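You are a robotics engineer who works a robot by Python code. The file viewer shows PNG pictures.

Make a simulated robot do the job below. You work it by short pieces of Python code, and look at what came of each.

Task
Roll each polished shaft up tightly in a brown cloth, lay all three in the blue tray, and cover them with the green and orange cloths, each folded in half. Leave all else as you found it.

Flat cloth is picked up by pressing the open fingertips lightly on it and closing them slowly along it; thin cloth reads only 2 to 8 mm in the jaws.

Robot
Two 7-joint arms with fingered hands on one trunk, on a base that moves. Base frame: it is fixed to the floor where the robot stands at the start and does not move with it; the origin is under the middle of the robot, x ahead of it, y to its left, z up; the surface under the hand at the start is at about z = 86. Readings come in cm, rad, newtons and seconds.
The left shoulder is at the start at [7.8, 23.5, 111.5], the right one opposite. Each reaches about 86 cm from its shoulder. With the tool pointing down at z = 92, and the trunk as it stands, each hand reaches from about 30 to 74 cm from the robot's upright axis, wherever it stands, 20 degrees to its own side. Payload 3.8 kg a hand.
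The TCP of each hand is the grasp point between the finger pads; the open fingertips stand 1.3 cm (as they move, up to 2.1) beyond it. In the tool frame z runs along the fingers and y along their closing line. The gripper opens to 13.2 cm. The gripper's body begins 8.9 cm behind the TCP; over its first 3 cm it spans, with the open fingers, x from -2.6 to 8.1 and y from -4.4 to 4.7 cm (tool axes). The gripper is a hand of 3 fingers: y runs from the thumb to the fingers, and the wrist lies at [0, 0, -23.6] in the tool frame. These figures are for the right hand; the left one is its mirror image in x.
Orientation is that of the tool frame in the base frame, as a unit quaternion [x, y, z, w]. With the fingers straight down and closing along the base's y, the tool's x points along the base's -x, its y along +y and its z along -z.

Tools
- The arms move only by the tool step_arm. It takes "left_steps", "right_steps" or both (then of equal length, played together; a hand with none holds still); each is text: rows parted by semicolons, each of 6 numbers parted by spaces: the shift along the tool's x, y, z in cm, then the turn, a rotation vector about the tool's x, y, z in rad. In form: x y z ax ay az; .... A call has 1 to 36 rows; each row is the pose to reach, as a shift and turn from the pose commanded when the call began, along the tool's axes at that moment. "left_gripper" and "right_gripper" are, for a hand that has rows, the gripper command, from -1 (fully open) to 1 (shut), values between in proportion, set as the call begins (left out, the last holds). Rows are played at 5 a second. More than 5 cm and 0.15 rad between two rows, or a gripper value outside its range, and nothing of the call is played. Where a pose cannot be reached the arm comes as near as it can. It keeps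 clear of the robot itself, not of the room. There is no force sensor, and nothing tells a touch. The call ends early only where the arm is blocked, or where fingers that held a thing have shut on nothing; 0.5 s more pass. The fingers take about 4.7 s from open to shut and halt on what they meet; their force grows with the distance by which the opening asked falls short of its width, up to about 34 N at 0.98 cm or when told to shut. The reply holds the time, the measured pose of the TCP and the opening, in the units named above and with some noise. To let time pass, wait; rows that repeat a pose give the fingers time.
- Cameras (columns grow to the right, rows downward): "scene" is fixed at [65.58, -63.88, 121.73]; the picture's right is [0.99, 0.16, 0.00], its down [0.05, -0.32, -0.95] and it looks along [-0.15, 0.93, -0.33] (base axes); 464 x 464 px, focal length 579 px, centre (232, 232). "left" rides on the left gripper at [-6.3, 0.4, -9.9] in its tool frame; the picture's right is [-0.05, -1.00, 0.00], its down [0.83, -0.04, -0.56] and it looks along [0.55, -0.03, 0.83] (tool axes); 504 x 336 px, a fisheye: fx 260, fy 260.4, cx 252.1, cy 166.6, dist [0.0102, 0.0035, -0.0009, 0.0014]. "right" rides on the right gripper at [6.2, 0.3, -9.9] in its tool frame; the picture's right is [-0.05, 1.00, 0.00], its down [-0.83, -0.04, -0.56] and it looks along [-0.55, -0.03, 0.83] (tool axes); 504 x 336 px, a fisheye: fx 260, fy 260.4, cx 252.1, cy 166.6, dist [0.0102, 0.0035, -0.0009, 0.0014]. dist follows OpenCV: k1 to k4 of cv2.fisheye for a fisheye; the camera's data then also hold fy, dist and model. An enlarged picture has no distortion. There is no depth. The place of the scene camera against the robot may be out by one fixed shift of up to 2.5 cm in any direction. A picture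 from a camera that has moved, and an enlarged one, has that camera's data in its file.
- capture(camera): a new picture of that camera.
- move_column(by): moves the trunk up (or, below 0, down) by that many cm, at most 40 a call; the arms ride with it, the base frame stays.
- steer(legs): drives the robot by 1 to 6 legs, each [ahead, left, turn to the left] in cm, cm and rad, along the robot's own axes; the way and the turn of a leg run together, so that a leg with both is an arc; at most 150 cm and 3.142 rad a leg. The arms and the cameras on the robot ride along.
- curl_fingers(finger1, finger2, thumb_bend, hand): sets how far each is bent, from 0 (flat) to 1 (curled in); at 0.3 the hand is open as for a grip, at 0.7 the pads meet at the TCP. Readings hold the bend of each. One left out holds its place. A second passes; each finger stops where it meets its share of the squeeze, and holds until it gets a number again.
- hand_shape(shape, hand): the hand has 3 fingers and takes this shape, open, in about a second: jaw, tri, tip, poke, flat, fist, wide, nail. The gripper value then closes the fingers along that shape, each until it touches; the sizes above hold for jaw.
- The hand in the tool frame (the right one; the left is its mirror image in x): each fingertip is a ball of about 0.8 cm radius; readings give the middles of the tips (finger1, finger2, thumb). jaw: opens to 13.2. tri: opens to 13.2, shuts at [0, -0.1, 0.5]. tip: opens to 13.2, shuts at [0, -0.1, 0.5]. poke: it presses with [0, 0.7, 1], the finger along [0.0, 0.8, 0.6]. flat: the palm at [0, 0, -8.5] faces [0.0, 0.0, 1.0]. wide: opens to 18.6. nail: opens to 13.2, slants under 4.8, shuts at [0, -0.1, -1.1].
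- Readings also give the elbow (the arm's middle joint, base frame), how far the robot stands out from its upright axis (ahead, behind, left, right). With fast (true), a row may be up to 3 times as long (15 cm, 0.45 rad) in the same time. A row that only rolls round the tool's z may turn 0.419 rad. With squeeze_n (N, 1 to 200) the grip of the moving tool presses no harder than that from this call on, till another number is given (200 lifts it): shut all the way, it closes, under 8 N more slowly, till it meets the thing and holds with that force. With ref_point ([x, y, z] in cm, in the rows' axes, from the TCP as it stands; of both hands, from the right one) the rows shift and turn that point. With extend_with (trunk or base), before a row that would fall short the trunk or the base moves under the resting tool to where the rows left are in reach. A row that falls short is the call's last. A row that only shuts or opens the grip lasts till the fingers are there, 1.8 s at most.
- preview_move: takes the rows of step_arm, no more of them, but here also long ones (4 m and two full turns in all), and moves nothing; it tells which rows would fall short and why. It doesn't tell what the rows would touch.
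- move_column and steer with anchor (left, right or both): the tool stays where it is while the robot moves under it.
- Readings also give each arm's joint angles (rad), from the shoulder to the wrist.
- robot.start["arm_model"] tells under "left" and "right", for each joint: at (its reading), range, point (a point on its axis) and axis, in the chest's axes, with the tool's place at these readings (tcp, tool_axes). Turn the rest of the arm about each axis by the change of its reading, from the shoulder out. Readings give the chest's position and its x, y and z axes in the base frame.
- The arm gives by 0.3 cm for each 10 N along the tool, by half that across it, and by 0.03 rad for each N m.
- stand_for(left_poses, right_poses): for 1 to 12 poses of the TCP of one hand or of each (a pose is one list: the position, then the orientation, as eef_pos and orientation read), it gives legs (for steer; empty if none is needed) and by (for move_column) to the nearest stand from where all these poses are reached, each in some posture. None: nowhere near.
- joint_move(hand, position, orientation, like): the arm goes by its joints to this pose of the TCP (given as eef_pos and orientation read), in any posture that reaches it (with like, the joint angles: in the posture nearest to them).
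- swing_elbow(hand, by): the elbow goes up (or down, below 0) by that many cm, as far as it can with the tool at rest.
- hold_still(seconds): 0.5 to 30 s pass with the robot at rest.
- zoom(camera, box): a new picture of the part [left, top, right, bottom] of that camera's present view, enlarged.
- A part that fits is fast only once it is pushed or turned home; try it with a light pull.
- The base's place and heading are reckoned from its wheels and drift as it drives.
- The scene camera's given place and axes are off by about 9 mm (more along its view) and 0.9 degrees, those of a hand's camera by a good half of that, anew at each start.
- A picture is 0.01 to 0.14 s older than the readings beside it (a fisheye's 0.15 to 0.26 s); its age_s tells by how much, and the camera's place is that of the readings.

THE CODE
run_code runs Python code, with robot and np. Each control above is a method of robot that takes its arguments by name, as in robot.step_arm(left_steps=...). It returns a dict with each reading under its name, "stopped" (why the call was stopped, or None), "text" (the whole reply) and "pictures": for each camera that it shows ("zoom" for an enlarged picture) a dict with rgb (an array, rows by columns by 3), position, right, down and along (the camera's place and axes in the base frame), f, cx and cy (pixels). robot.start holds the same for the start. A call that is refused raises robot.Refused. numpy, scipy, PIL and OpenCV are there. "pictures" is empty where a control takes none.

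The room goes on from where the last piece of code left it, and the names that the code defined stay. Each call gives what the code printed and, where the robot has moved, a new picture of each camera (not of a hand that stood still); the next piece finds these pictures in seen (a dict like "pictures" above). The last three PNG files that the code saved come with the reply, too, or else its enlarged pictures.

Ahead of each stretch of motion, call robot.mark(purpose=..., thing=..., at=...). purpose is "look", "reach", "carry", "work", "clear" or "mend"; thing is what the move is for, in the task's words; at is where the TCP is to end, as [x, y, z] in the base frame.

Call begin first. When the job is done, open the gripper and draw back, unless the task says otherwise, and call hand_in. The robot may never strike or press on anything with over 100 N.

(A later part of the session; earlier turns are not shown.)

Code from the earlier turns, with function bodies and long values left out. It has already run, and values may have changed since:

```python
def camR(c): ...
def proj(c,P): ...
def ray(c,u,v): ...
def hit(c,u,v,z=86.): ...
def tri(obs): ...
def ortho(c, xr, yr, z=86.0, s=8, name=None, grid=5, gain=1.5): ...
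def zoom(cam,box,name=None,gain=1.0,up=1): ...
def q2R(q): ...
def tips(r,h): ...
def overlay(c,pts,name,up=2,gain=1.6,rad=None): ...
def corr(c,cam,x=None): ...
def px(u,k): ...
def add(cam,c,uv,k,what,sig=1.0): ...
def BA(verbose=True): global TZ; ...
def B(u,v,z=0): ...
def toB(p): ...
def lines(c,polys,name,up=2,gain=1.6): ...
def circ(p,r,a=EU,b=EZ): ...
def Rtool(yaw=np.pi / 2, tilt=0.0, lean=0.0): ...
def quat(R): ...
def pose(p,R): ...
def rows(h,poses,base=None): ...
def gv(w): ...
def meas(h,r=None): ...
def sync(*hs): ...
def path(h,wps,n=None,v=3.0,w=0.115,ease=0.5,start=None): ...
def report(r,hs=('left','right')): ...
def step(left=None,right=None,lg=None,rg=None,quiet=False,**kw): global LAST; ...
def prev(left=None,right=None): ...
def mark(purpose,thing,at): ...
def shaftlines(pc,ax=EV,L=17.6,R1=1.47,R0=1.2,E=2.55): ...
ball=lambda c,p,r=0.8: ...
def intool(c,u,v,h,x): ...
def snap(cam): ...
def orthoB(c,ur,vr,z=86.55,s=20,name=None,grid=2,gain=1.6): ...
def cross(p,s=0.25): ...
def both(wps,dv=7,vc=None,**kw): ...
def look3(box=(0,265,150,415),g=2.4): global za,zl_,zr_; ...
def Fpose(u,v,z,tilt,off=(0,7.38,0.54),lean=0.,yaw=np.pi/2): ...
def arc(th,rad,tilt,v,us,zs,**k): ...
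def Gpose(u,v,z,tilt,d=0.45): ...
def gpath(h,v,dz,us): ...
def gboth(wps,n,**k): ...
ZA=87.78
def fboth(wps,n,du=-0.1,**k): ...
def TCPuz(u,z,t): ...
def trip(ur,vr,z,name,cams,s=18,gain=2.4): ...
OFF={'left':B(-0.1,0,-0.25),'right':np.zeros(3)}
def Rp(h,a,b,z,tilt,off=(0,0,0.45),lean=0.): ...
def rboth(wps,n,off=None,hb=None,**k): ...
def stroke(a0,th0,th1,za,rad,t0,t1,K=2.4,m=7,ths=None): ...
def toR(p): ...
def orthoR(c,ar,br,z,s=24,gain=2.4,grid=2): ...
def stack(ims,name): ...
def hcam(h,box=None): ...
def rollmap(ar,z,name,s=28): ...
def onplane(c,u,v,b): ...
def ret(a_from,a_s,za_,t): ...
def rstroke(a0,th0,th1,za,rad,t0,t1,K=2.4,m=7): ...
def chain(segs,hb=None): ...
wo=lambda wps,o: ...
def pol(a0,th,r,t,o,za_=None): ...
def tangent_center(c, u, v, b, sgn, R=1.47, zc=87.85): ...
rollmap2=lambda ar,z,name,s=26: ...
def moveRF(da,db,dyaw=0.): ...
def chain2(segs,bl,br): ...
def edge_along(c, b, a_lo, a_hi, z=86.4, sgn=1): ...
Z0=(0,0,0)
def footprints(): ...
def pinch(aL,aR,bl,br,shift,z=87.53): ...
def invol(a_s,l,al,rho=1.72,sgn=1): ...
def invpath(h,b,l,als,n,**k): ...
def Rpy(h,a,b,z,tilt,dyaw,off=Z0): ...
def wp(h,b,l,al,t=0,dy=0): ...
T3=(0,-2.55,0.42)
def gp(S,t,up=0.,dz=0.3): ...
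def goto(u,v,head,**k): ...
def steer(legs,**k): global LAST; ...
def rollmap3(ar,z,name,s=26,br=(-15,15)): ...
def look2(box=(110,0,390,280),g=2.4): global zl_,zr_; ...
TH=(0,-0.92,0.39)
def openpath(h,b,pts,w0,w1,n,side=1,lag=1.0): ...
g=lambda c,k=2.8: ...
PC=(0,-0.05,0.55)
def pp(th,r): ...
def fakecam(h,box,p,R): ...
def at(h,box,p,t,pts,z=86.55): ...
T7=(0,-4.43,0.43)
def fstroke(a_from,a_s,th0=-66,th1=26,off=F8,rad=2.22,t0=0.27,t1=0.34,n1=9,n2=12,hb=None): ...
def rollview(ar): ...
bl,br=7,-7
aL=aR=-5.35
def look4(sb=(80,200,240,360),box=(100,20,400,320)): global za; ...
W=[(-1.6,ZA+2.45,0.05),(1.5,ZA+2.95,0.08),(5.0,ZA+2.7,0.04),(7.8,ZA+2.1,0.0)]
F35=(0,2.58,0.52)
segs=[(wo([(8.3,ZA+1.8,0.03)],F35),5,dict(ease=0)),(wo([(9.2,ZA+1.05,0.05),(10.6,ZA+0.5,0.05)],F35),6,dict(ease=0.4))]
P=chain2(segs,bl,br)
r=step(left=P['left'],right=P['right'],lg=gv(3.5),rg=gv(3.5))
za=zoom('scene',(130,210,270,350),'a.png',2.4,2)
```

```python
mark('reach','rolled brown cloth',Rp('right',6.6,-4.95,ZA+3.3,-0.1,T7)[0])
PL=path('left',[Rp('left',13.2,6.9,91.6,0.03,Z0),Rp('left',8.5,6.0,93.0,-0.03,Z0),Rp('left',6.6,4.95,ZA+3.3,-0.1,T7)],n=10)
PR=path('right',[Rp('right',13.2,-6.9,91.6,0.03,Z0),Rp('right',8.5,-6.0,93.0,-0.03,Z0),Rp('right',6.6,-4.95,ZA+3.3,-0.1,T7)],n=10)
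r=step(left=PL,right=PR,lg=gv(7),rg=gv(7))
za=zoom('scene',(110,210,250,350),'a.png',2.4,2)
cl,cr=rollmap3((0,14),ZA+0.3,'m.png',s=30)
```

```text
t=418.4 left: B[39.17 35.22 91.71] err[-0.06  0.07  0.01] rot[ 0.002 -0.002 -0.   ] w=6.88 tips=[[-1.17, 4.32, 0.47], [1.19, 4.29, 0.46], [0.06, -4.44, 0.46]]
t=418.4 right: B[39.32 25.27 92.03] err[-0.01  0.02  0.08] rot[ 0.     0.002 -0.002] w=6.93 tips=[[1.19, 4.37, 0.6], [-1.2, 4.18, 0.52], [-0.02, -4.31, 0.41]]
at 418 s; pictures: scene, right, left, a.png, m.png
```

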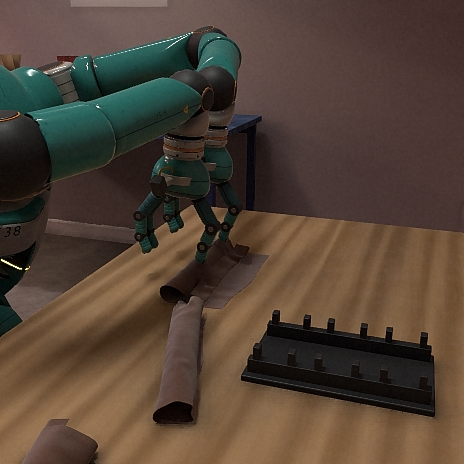

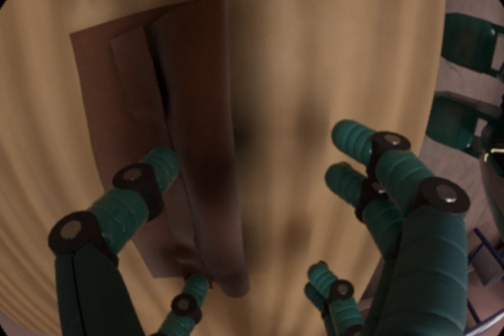

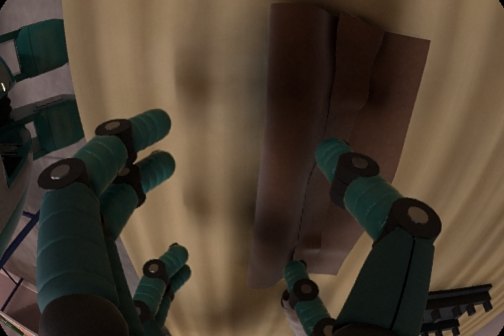

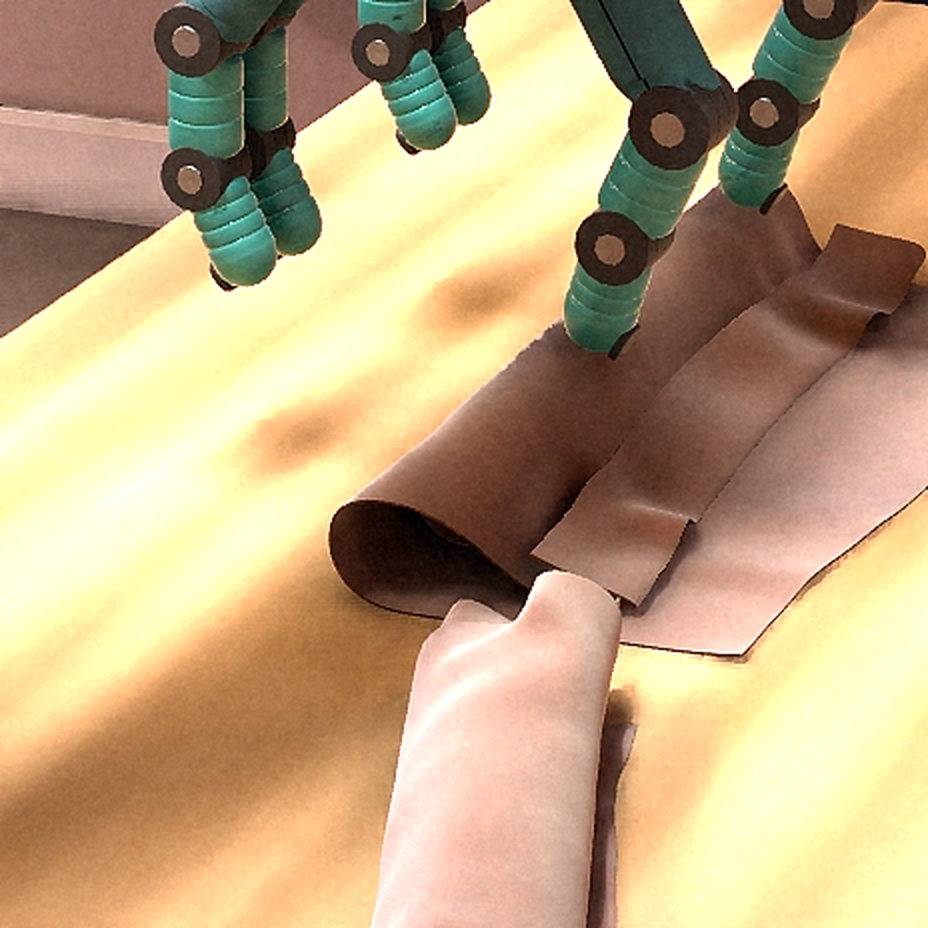

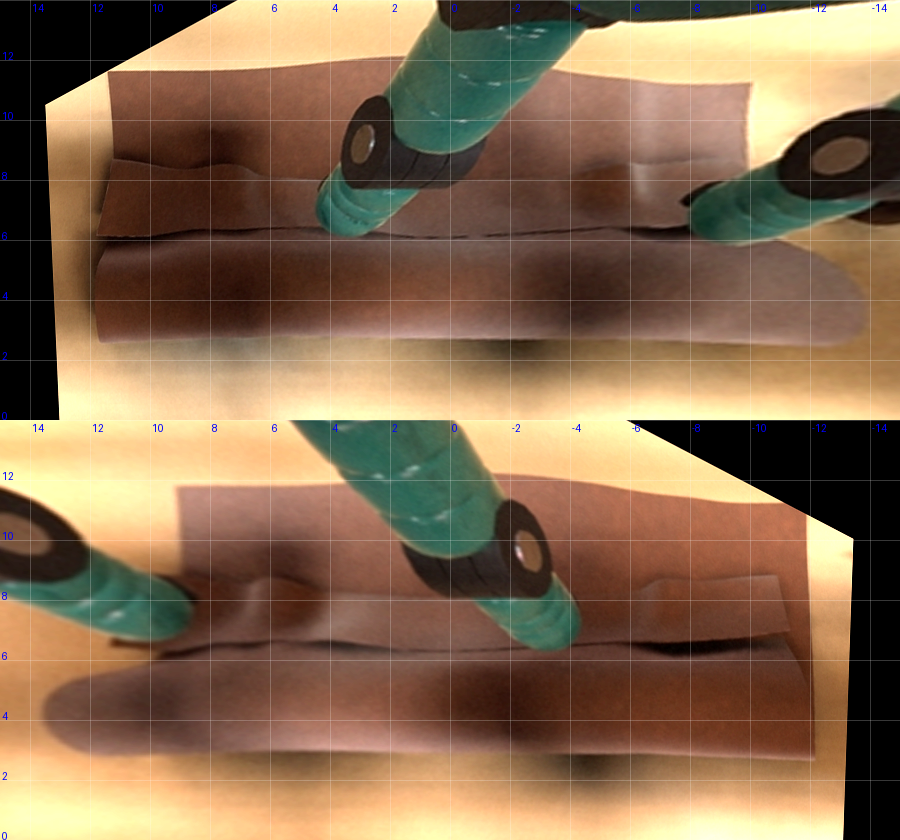

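```python
a_s=4.55
S=rstroke(a_s,48,-20,ZA+0.05,2.3,-0.1,-0.1)
P=chain([(wo([(a_s+1.95,ZA+2.3,-0.1),S[0]],T7),3,dict(ease=0.6)),(wo(S[1:],T7),10,dict(ease=0.5))])
mark('work','roll the shaft up in the brown cloth',P['right'][-1][0])
r=step(left=P['left'],right=P['right'])
za=zoom('scene',(90,210,230,350),'a.png',2.4,2)
cl,cr=rollmap3((-3,11),ZA+0.3,'m.png',s=30)
```

```text
t=421.5 left: B[33.52 35.25 90.71] err[0.   0.1  0.02] rot[ 0.    -0.001 -0.   ] w=6.9 tips=[[-1.17, 4.32, 0.47], [1.19, 4.29, 0.46], [0.06, -4.44, 0.46]]
t=421.5 right: B[33.57 25.26 91.05] err[-0.05  0.01  0.11] rot[-0.003 -0.    -0.002] w=6.98 tips=[[1.19, 4.37, 0.6], [-1.2, 4.18, 0.52], [-0.04, -4.43, 0.53]]
at 422 s; pictures: scene, right, left, a.png, m.png
```

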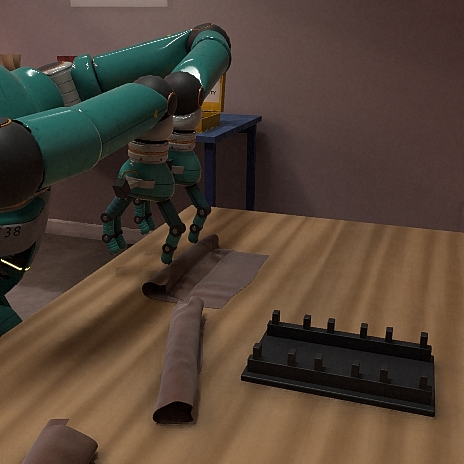

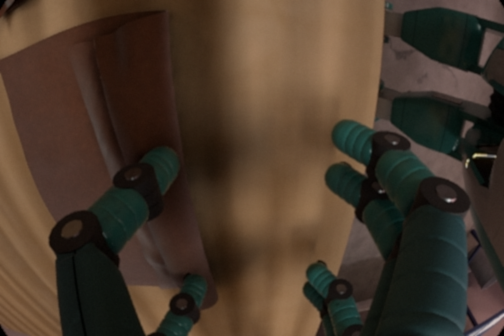

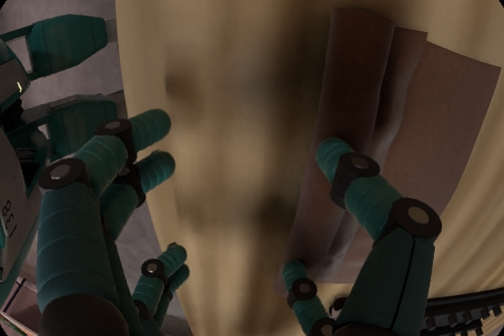

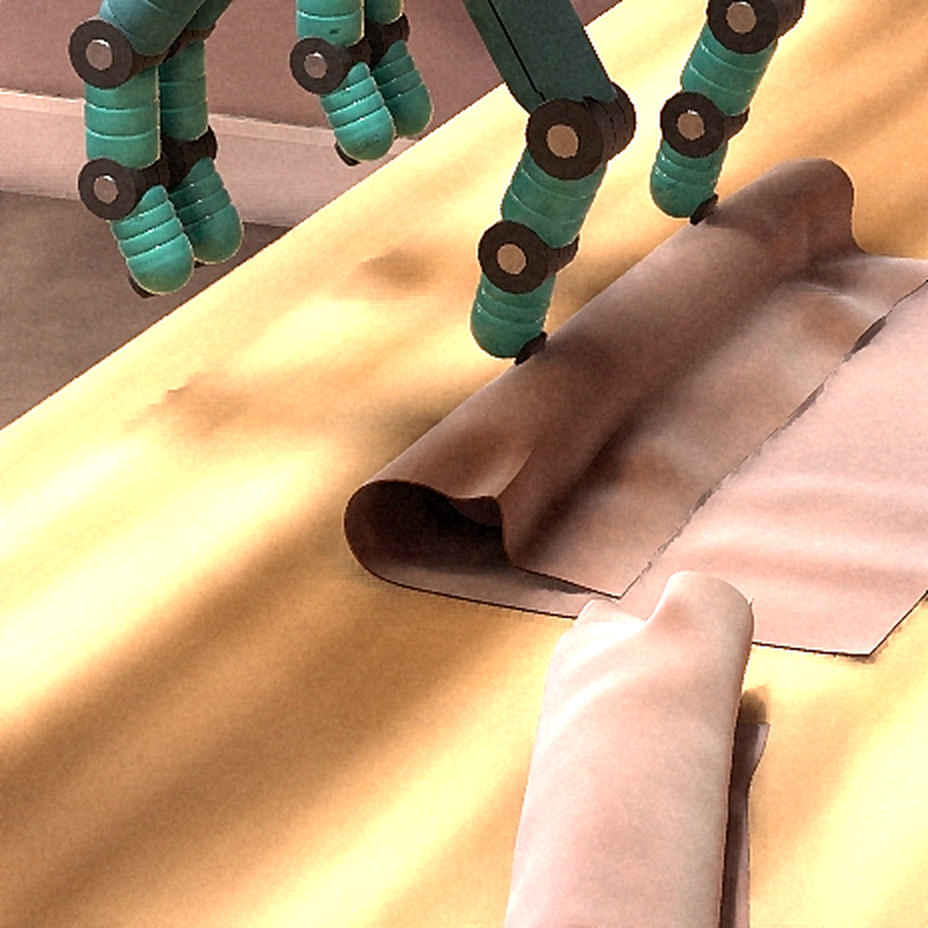

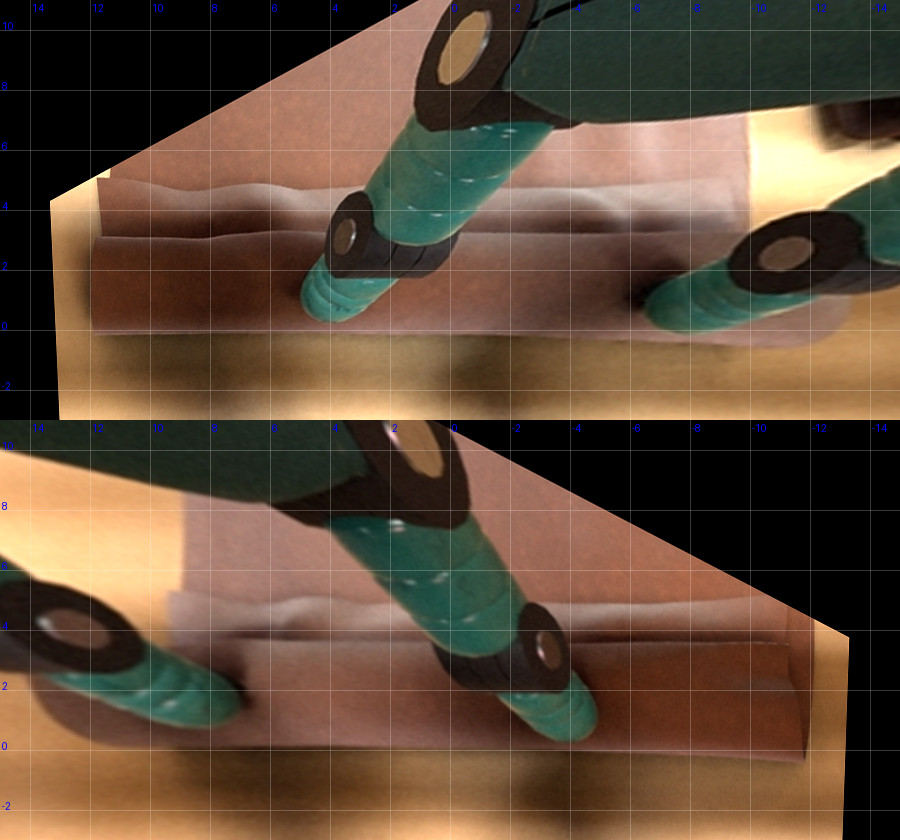

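```python
a_s=1.65
S=rstroke(a_s,55,4,ZA+0.05,2.3,-0.1,-0.1,m=5)
P=chain([(wo([(1.0,ZA+3.1,-0.1),(a_s+1.0,ZA+3.2,-0.1),(a_s+2.25,ZA+2.2,-0.1),S[0]],T7),7,dict(ease=0.5)),(wo(S[1:],T7),8,dict(ease=0.7))])
mark('work','roll the shaft up in the brown cloth',P['right'][-1][0])
r=step(left=P['left'],right=P['right'])
za=zoom('scene',(90,210,230,350),'a.png',2.4,2)
cl,cr=rollmap3((-5,9),ZA+0.3,'m.png',s=30)
```

```text
t=425.1 left: B[32.33 35.2  90.73] err[ 0.03  0.05 -0.01] rot[ 0.    -0.001 -0.   ] w=6.9 tips=[[-1.17, 4.32, 0.47], [1.19, 4.29, 0.46], [0.06, -4.44, 0.46]]
t=425.1 right: B[32.38 25.21 91.2 ] err[-0.03 -0.04  0.21] rot[-0.003 -0.003 -0.   ] w=6.96 tips=[[1.19, 4.37, 0.6], [-1.2, 4.18, 0.52], [0.0, -4.4, 0.37]]
at 426 s; pictures: scene, right, left, a.png, m.png
```

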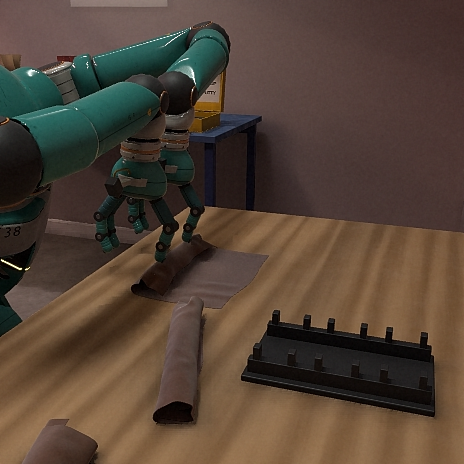

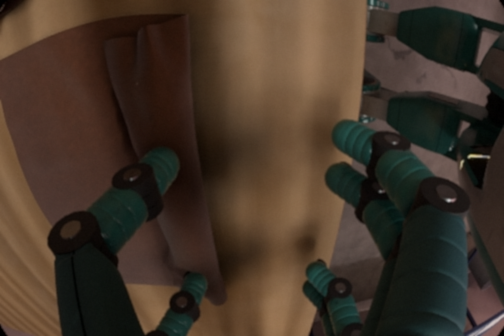

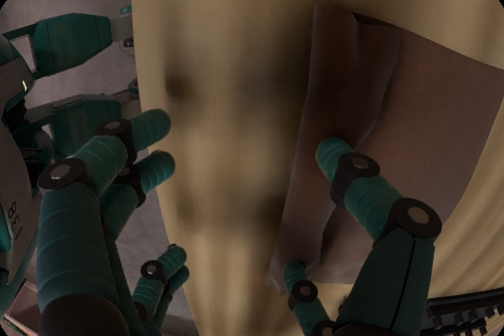

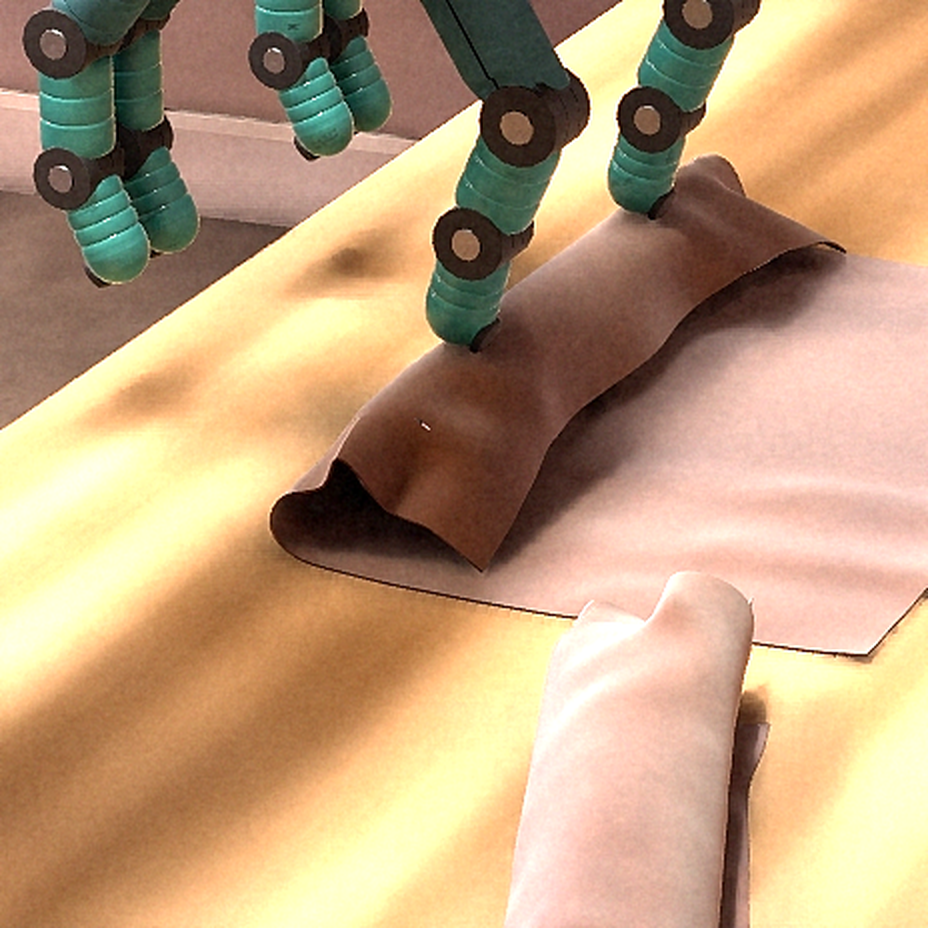

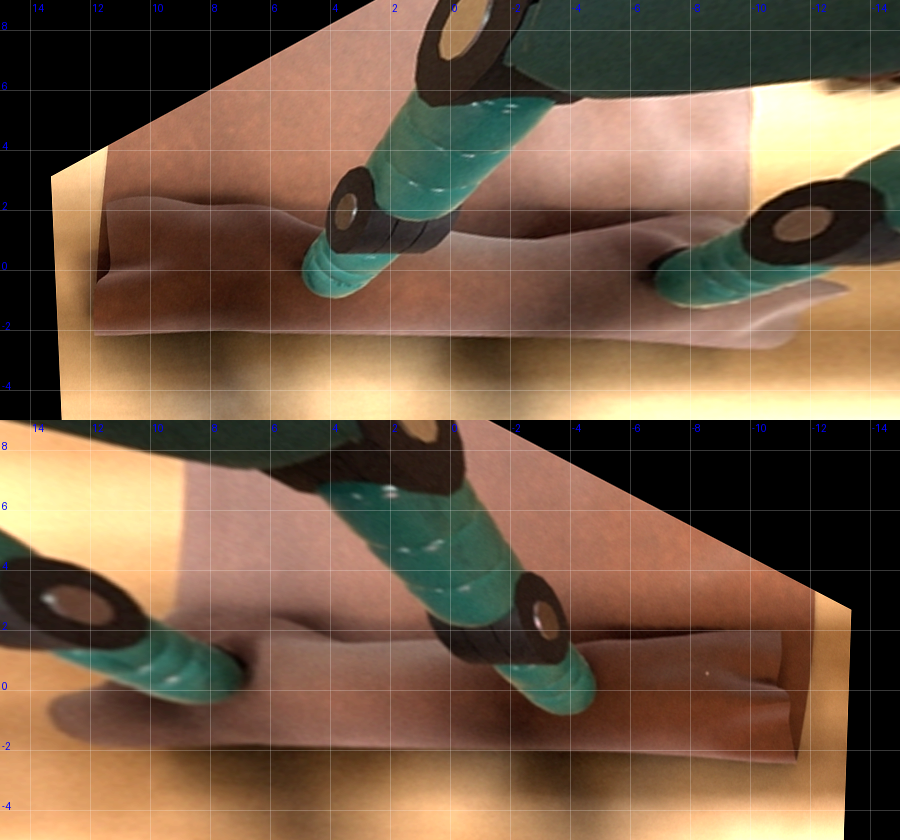

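```python
AS=-0.35; bl,br=7.0,-7.0
aL,aR=10.0,9.7
mark('reach','far edge of the brown cloth',Rp('right',aR,br,87.6,0,Z0)[0])
PL=path('left',[Rp('left',0.1,4.95,ZA+3.9,-0.08,T7),Rp('left',2.0,6.0,93.3,-0.02,Z0),Rp('left',aL-0.6,bl,91.3,0,Z0),Rp('left',aL,bl,88.8,0,Z0)],n=15,ease=0.7)
PR=path('right',[Rp('right',0.1,-4.95,ZA+3.9,-0.08,T7),Rp('right',2.0,-6.0,93.3,-0.02,Z0),Rp('right',aR-0.6,br,91.3,0,Z0),Rp('right',aR,br,88.8,0,Z0)],n=15,ease=0.7)
r=step(left=PL,right=PR,lg=gv(2.9),rg=gv(2.9))
za=zoom('scene',(110,210,280,350),'a.png',2.4,2)
cl,cr=rollmap3((-3,16),86.55,'m.png',s=26)
for h in('left','right'): print(h,toR(tips(r,h)-OFF[h]).round(2))
```

```text
t=429.0 left: B[47.   37.3  88.54] err[-0.    0.1  -0.01] rot[-0.    -0.003 -0.   ] w=2.94 tips=[[-1.15, 2.23, 0.5], [1.16, 2.34, 0.53], [0.01, -2.43, 0.4]]
t=429.0 right: B[46.76 23.23 88.87] err[-0.04  0.03  0.07] rot[ 0.002  0.007 -0.002] w=2.84 tips=[[1.21, 2.27, 0.56], [-1.26, 2.34, 0.43], [0.01, -2.28, 0.36]]
left [[ 7.77  8.25 88.28]
 [ 7.66  5.94 88.25]
 [12.43  7.09 88.4 ]]
right [[ 7.39 -8.18 88.33]
 [ 7.32 -5.71 88.46]
 [11.94 -6.98 88.49]]
at 429 s; pictures: scene, right, left, a.png, m.png
```

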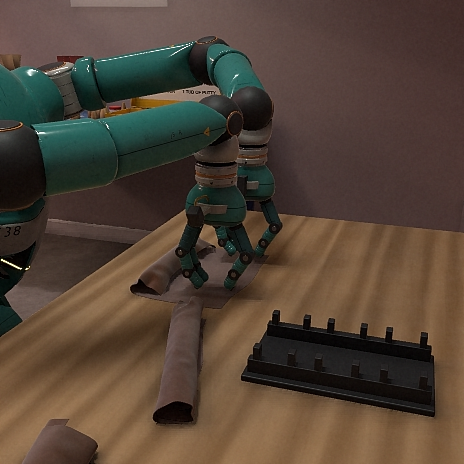

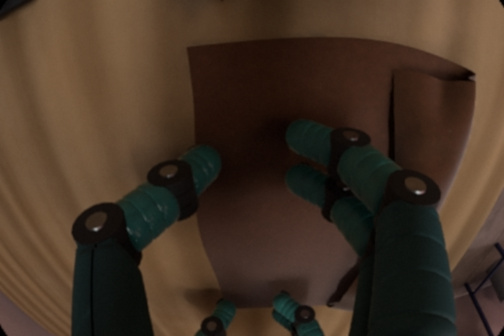

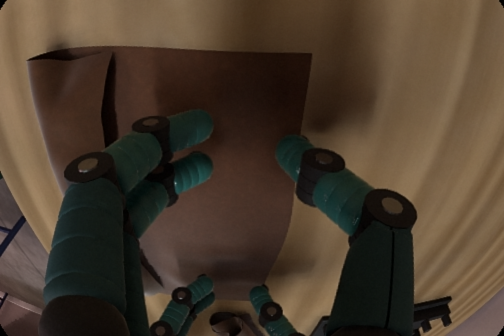

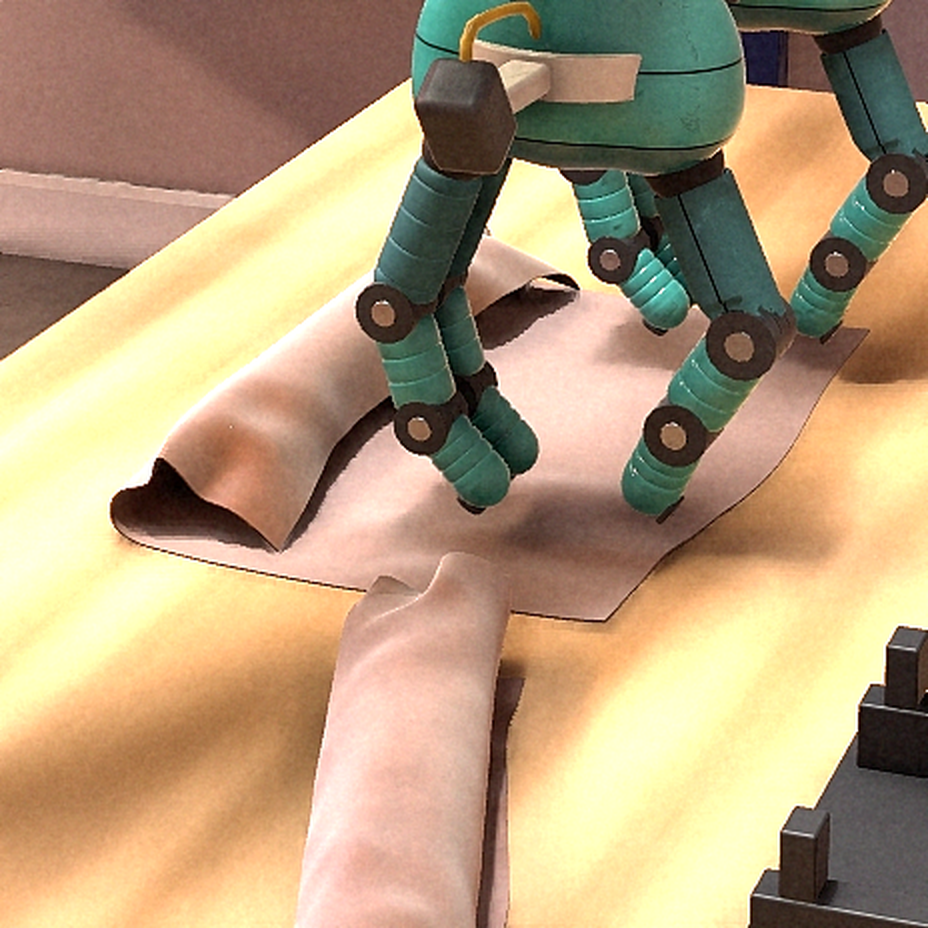

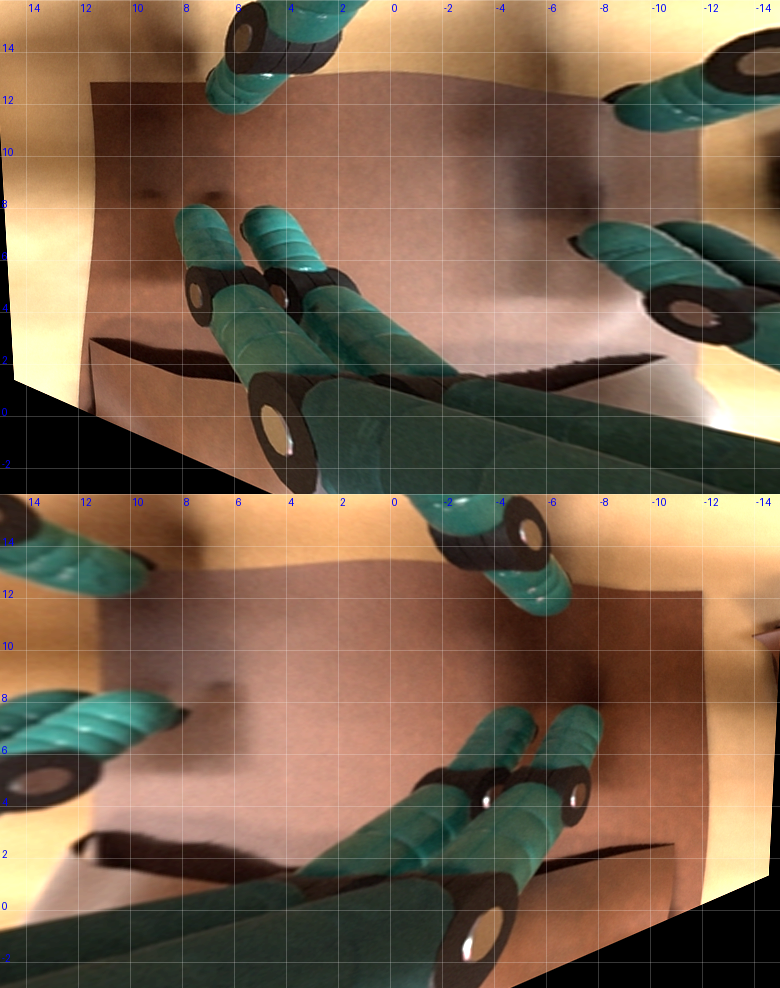

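```python
aL,aR=9.8,9.6
mark('work','roll the shaft up in the brown cloth',Rp('right',7.6,br,90.0,0,Z0)[0])
r=step(left=path('left',[Rp('left',aL,bl,87.33,-0.015,Z0)],n=4,ease=1),right=path('right',[Rp('right',aR,br,87.53,-0.02,Z0)],n=4,ease=1))
r=step(left=path('left',[Rp('left',aL-1.35,bl,87.33,-0.015,Z0)],n=7,ease=0)+[Rp('left',aL-1.35,bl,87.33,-0.015,Z0)]*2,right=path('right',[Rp('right',aR-1.35,br,87.53,-0.02,Z0)],n=7,ease=0),lg=1,rg=1,squeeze_n=7)
r=step(left=path('left',[Rp('left',aL-2.0,bl,90.0,0,Z0)],n=5,ease=1),right=path('right',[Rp('right',aR-2.0,br,90.0,0,Z0)],n=5,ease=1))
look4((110,210,280,350))
```

```text
t=430.1 left: B[46.89 37.25 87.41] err[0.09 0.05 0.33] rot[ 0.    -0.002 -0.   ] w=3.0 tips=[[-1.15, 2.23, 0.5], [1.16, 2.34, 0.53], [0.01, -2.43, 0.4]]
t=430.1 right: B[46.73 23.25 87.88] err[0.03 0.05 0.35] rot[-0.002 -0.006 -0.002] w=2.88 tips=[[1.21, 2.27, 0.56], [-1.26, 2.34, 0.43], [0.01, -2.38, 0.47]]
t=432.2 left: B[45.52 37.21 87.4 ] err[0.07 0.01 0.32] rot[-0.001 -0.001 -0.   ] w=0.0 tips=[[-1.2, 0.52, 0.45], [1.23, 0.43, 0.55], [0.03, -0.79, 0.44]]
t=432.2 right: B[45.37 23.29 87.95] err[0.02 0.09 0.42] rot[-0.001 -0.007 -0.002] w=0.0 tips=[[1.22, 0.4, 0.59], [-1.22, 0.49, 0.49], [0.06, -0.76, 0.44]]
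t=433.7 left: B[44.8  37.22 89.8 ] err[0.   0.02 0.05] rot[ 0.002  0.001 -0.   ] w=0.0 tips=[[-1.2, 0.44, 0.61], [1.23, 0.43, 0.55], [0.03, -0.79, 0.44]]
t=433.7 right: B[44.72 23.2  90.14] err[ 0.02 -0.    0.14] rot[ 0.006 -0.    -0.   ] w=0.0 tips=[[1.22, 0.4, 0.59], [-1.22, 0.51, 0.57], [0.05, -0.66, 0.46]]
at 434 s; pictures: scene, right, left, a.png, b.png, c.png
```

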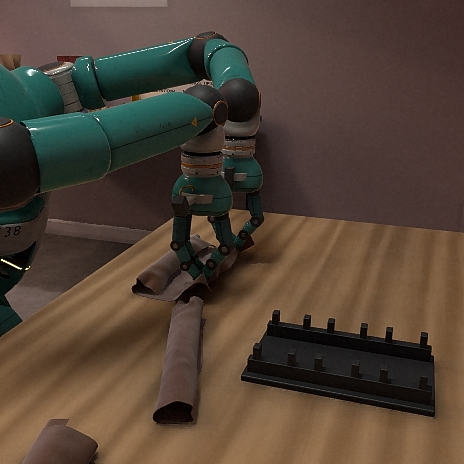

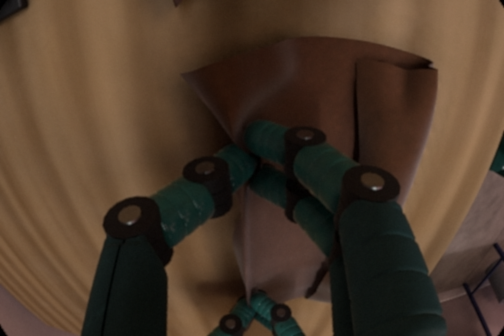

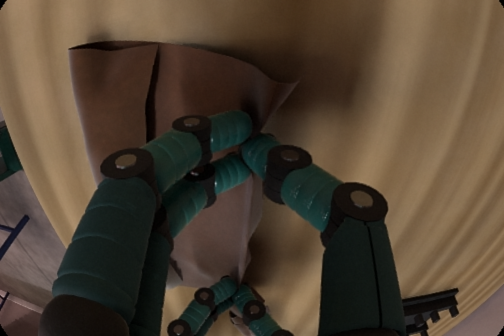

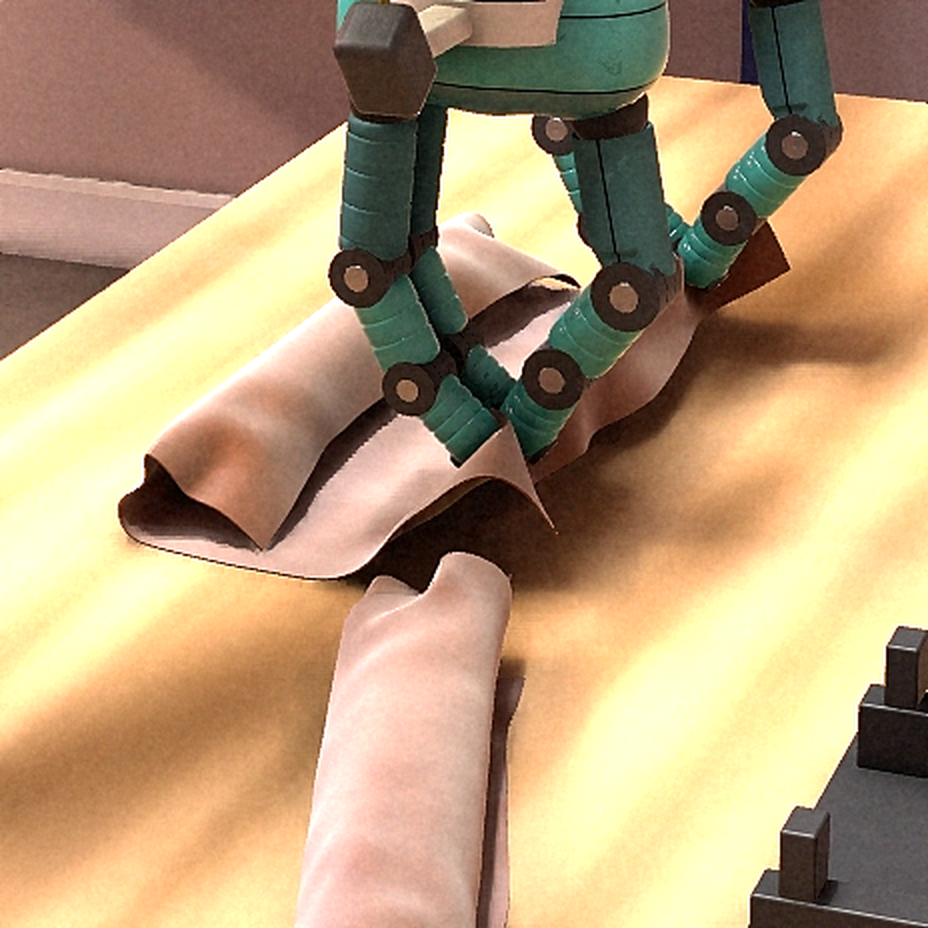

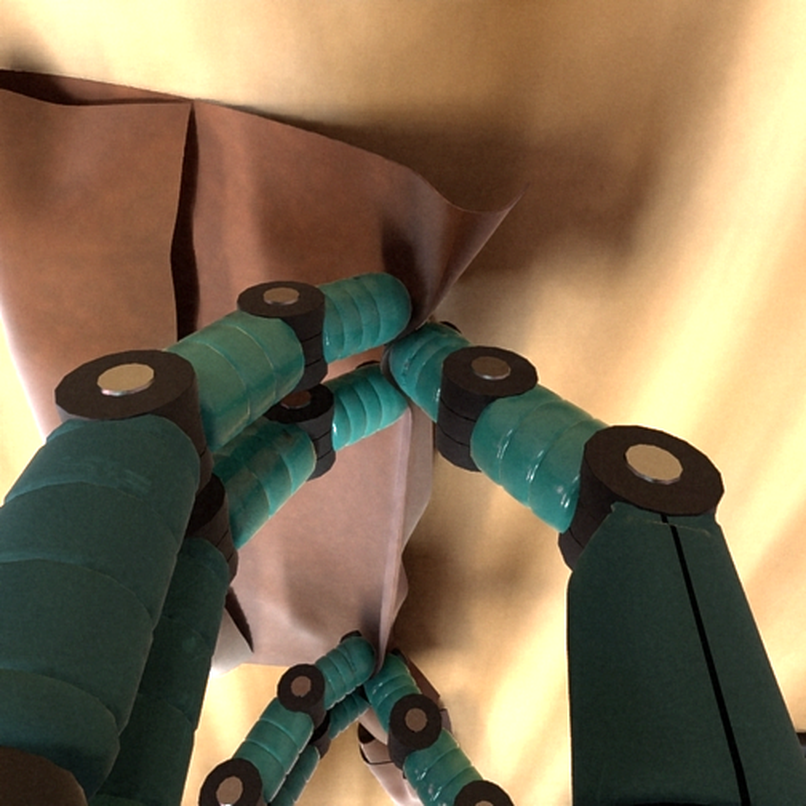

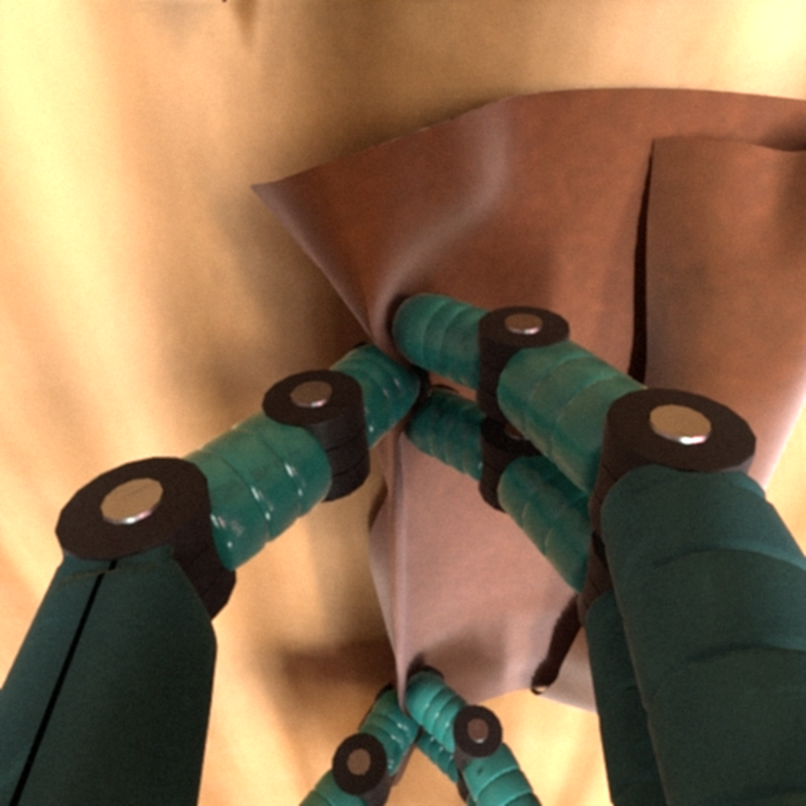

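```python
lL,lR=8.7,8.5
mark('work','roll the shaft up in the brown cloth',wp('right',br,lR+0.7,184,0.25)[0])
seq=[(40,0,0),(70,0,0),(100,0.05,0.03),(125,0.15,0.1)]
PL=path('left',[wp('left',bl,lL+d,al,t) for al,d,t in seq],n=14,ease=0.6); PR=path('right',[wp('right',br,lR+d,al,t) for al,d,t in seq],n=14,ease=0.6)
r=step(left=PL,right=PR)
look4((90,210,230,350))
```

```text
t=437.2 left: B[35.1  37.26 93.72] err[0.05 0.06 0.03] rot[-0.004 -0.    -0.002] w=0.0 tips=[[-1.2, 0.44, 0.61], [1.23, 0.43, 0.55], [0.03, -0.79, 0.44]]
t=437.2 right: B[35.23 23.26 93.88] err[-0.03  0.06  0.11] rot[-0.001 -0.002  0.002] w=0.0 tips=[[1.22, 0.4, 0.59], [-1.22, 0.51, 0.57], [0.05, -0.66, 0.46]]
at 439 s; pictures: scene, right, left, a.png, b.png, c.png
```

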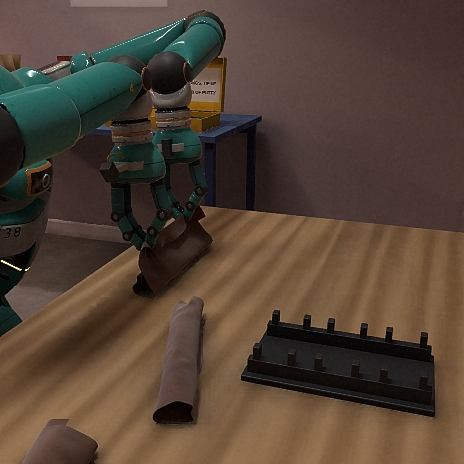

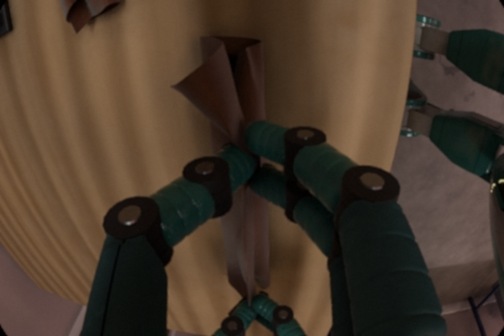

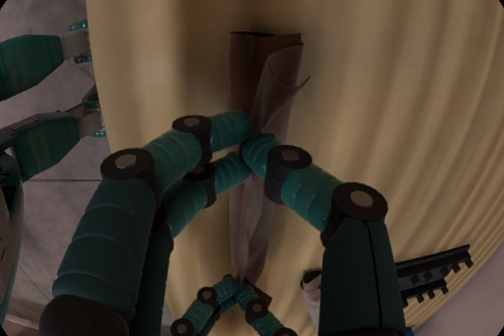

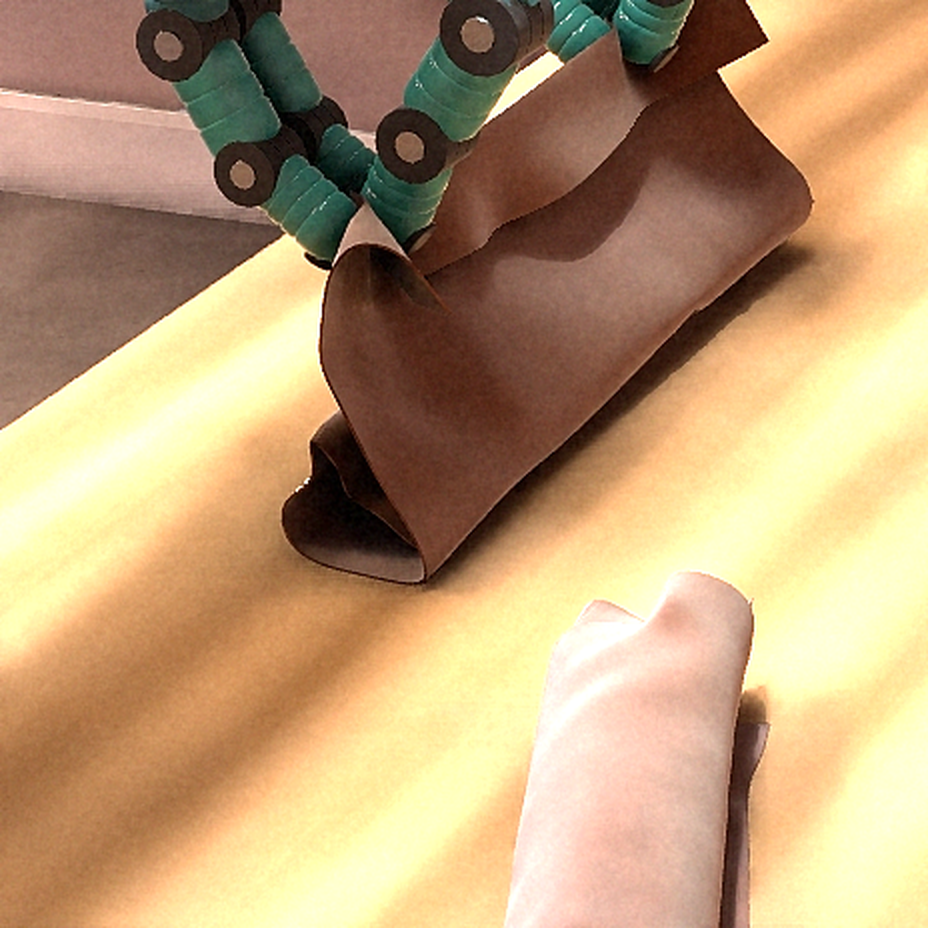

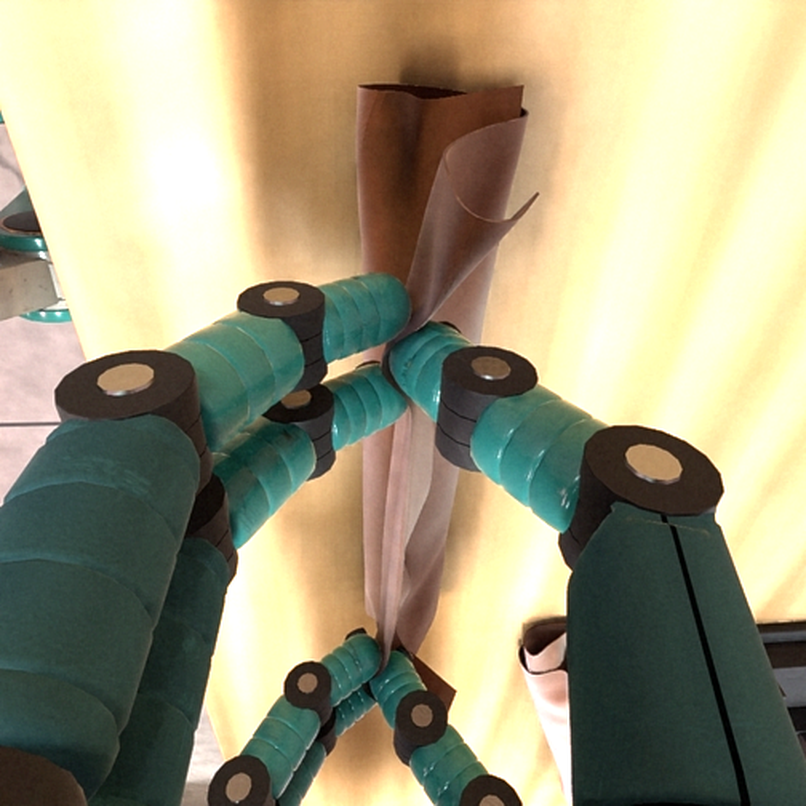

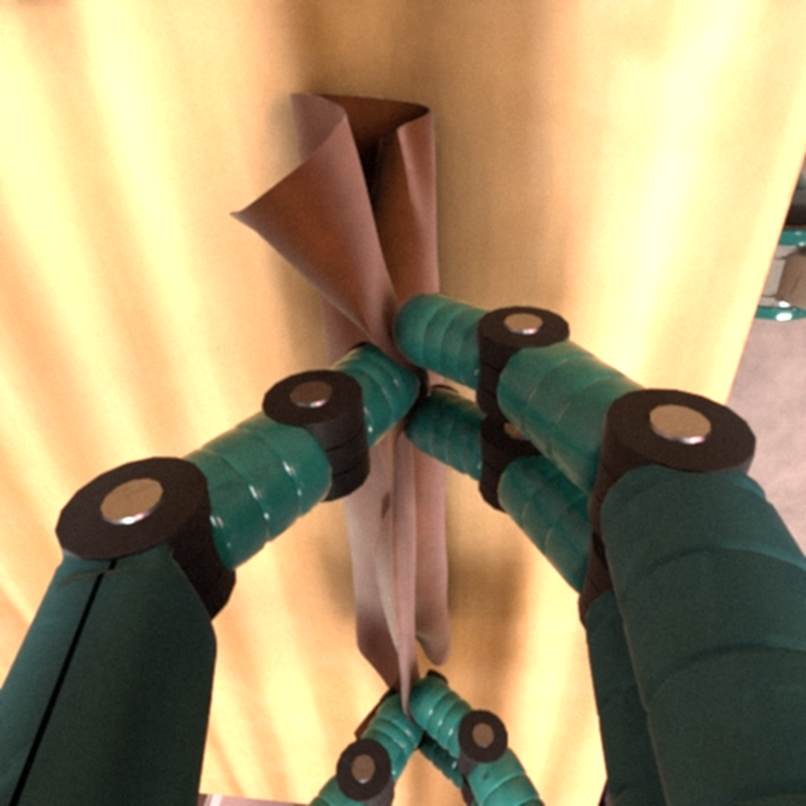

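```python
seq=[(155,0.35,0.22),(182,0.8,0.24)]
PL=path('left',[wp('left',bl,lL+d,al,t) for al,d,t in seq]+[Rp('left',-4.6,bl,89.9,0.22,TH)],n=10,ease=0.6); PR=path('right',[wp('right',br,lR+d,al,t) for al,d,t in seq]+[Rp('right',-4.4,br,89.9,0.22,TH)],n=10,ease=0.6)
mark('work','roll the shaft up in the brown cloth',Rp('right',-7.5,br,88.2,0,T3)[0])
r=step(left=PL,right=PR)
cl,cr=rollmap3((-9,4),ZA,'n.png',s=24)
P=chain2([(wo([(-5.3,89.4,0.1)],T3),6,dict(ease=0)),(wo([(-6.2,88.7,0.03),(-7.5,88.2,0)],T3),5,dict(ease=0.4))],bl,br)
r=step(left=P['left'],right=P['right'],lg=gv(3.5),rg=gv(3.5))
za=zoom('scene',(80,210,220,350),'a.png',2.4,2)
```

```text
t=441.2 left: B[31.44 37.24 89.85] err[0.02 0.04 0.02] rot[ 0.003 -0.003 -0.005] w=0.0 tips=[[-1.2, 0.44, 0.61], [1.23, 0.43, 0.55], [0.03, -0.79, 0.44]]
t=441.2 right: B[31.7  23.22 90.15] err[-0.01  0.02  0.07] rot[ 0.005 -0.004  0.004] w=0.0 tips=[[1.22, 0.4, 0.59], [-1.22, 0.51, 0.57], [0.05, -0.66, 0.46]]
t=444.6 left: B[26.94 37.31 88.33] err[-0.01  0.11 -0.04] rot[0.    0.003 0.001] w=3.58 tips=[[-1.1, 2.51, 0.53], [1.19, 2.62, 0.57], [0.05, -2.69, 0.32]]
t=444.6 right: B[27.08 23.21 88.68] err[0.03 0.01 0.06] rot[-0.    -0.003  0.003] w=3.49 tips=[[1.18, 2.43, 0.53], [-1.13, 2.55, 0.61], [-0.02, -2.68, 0.41]]
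at 445 s; pictures: scene, right, left, n.png, a.png
```

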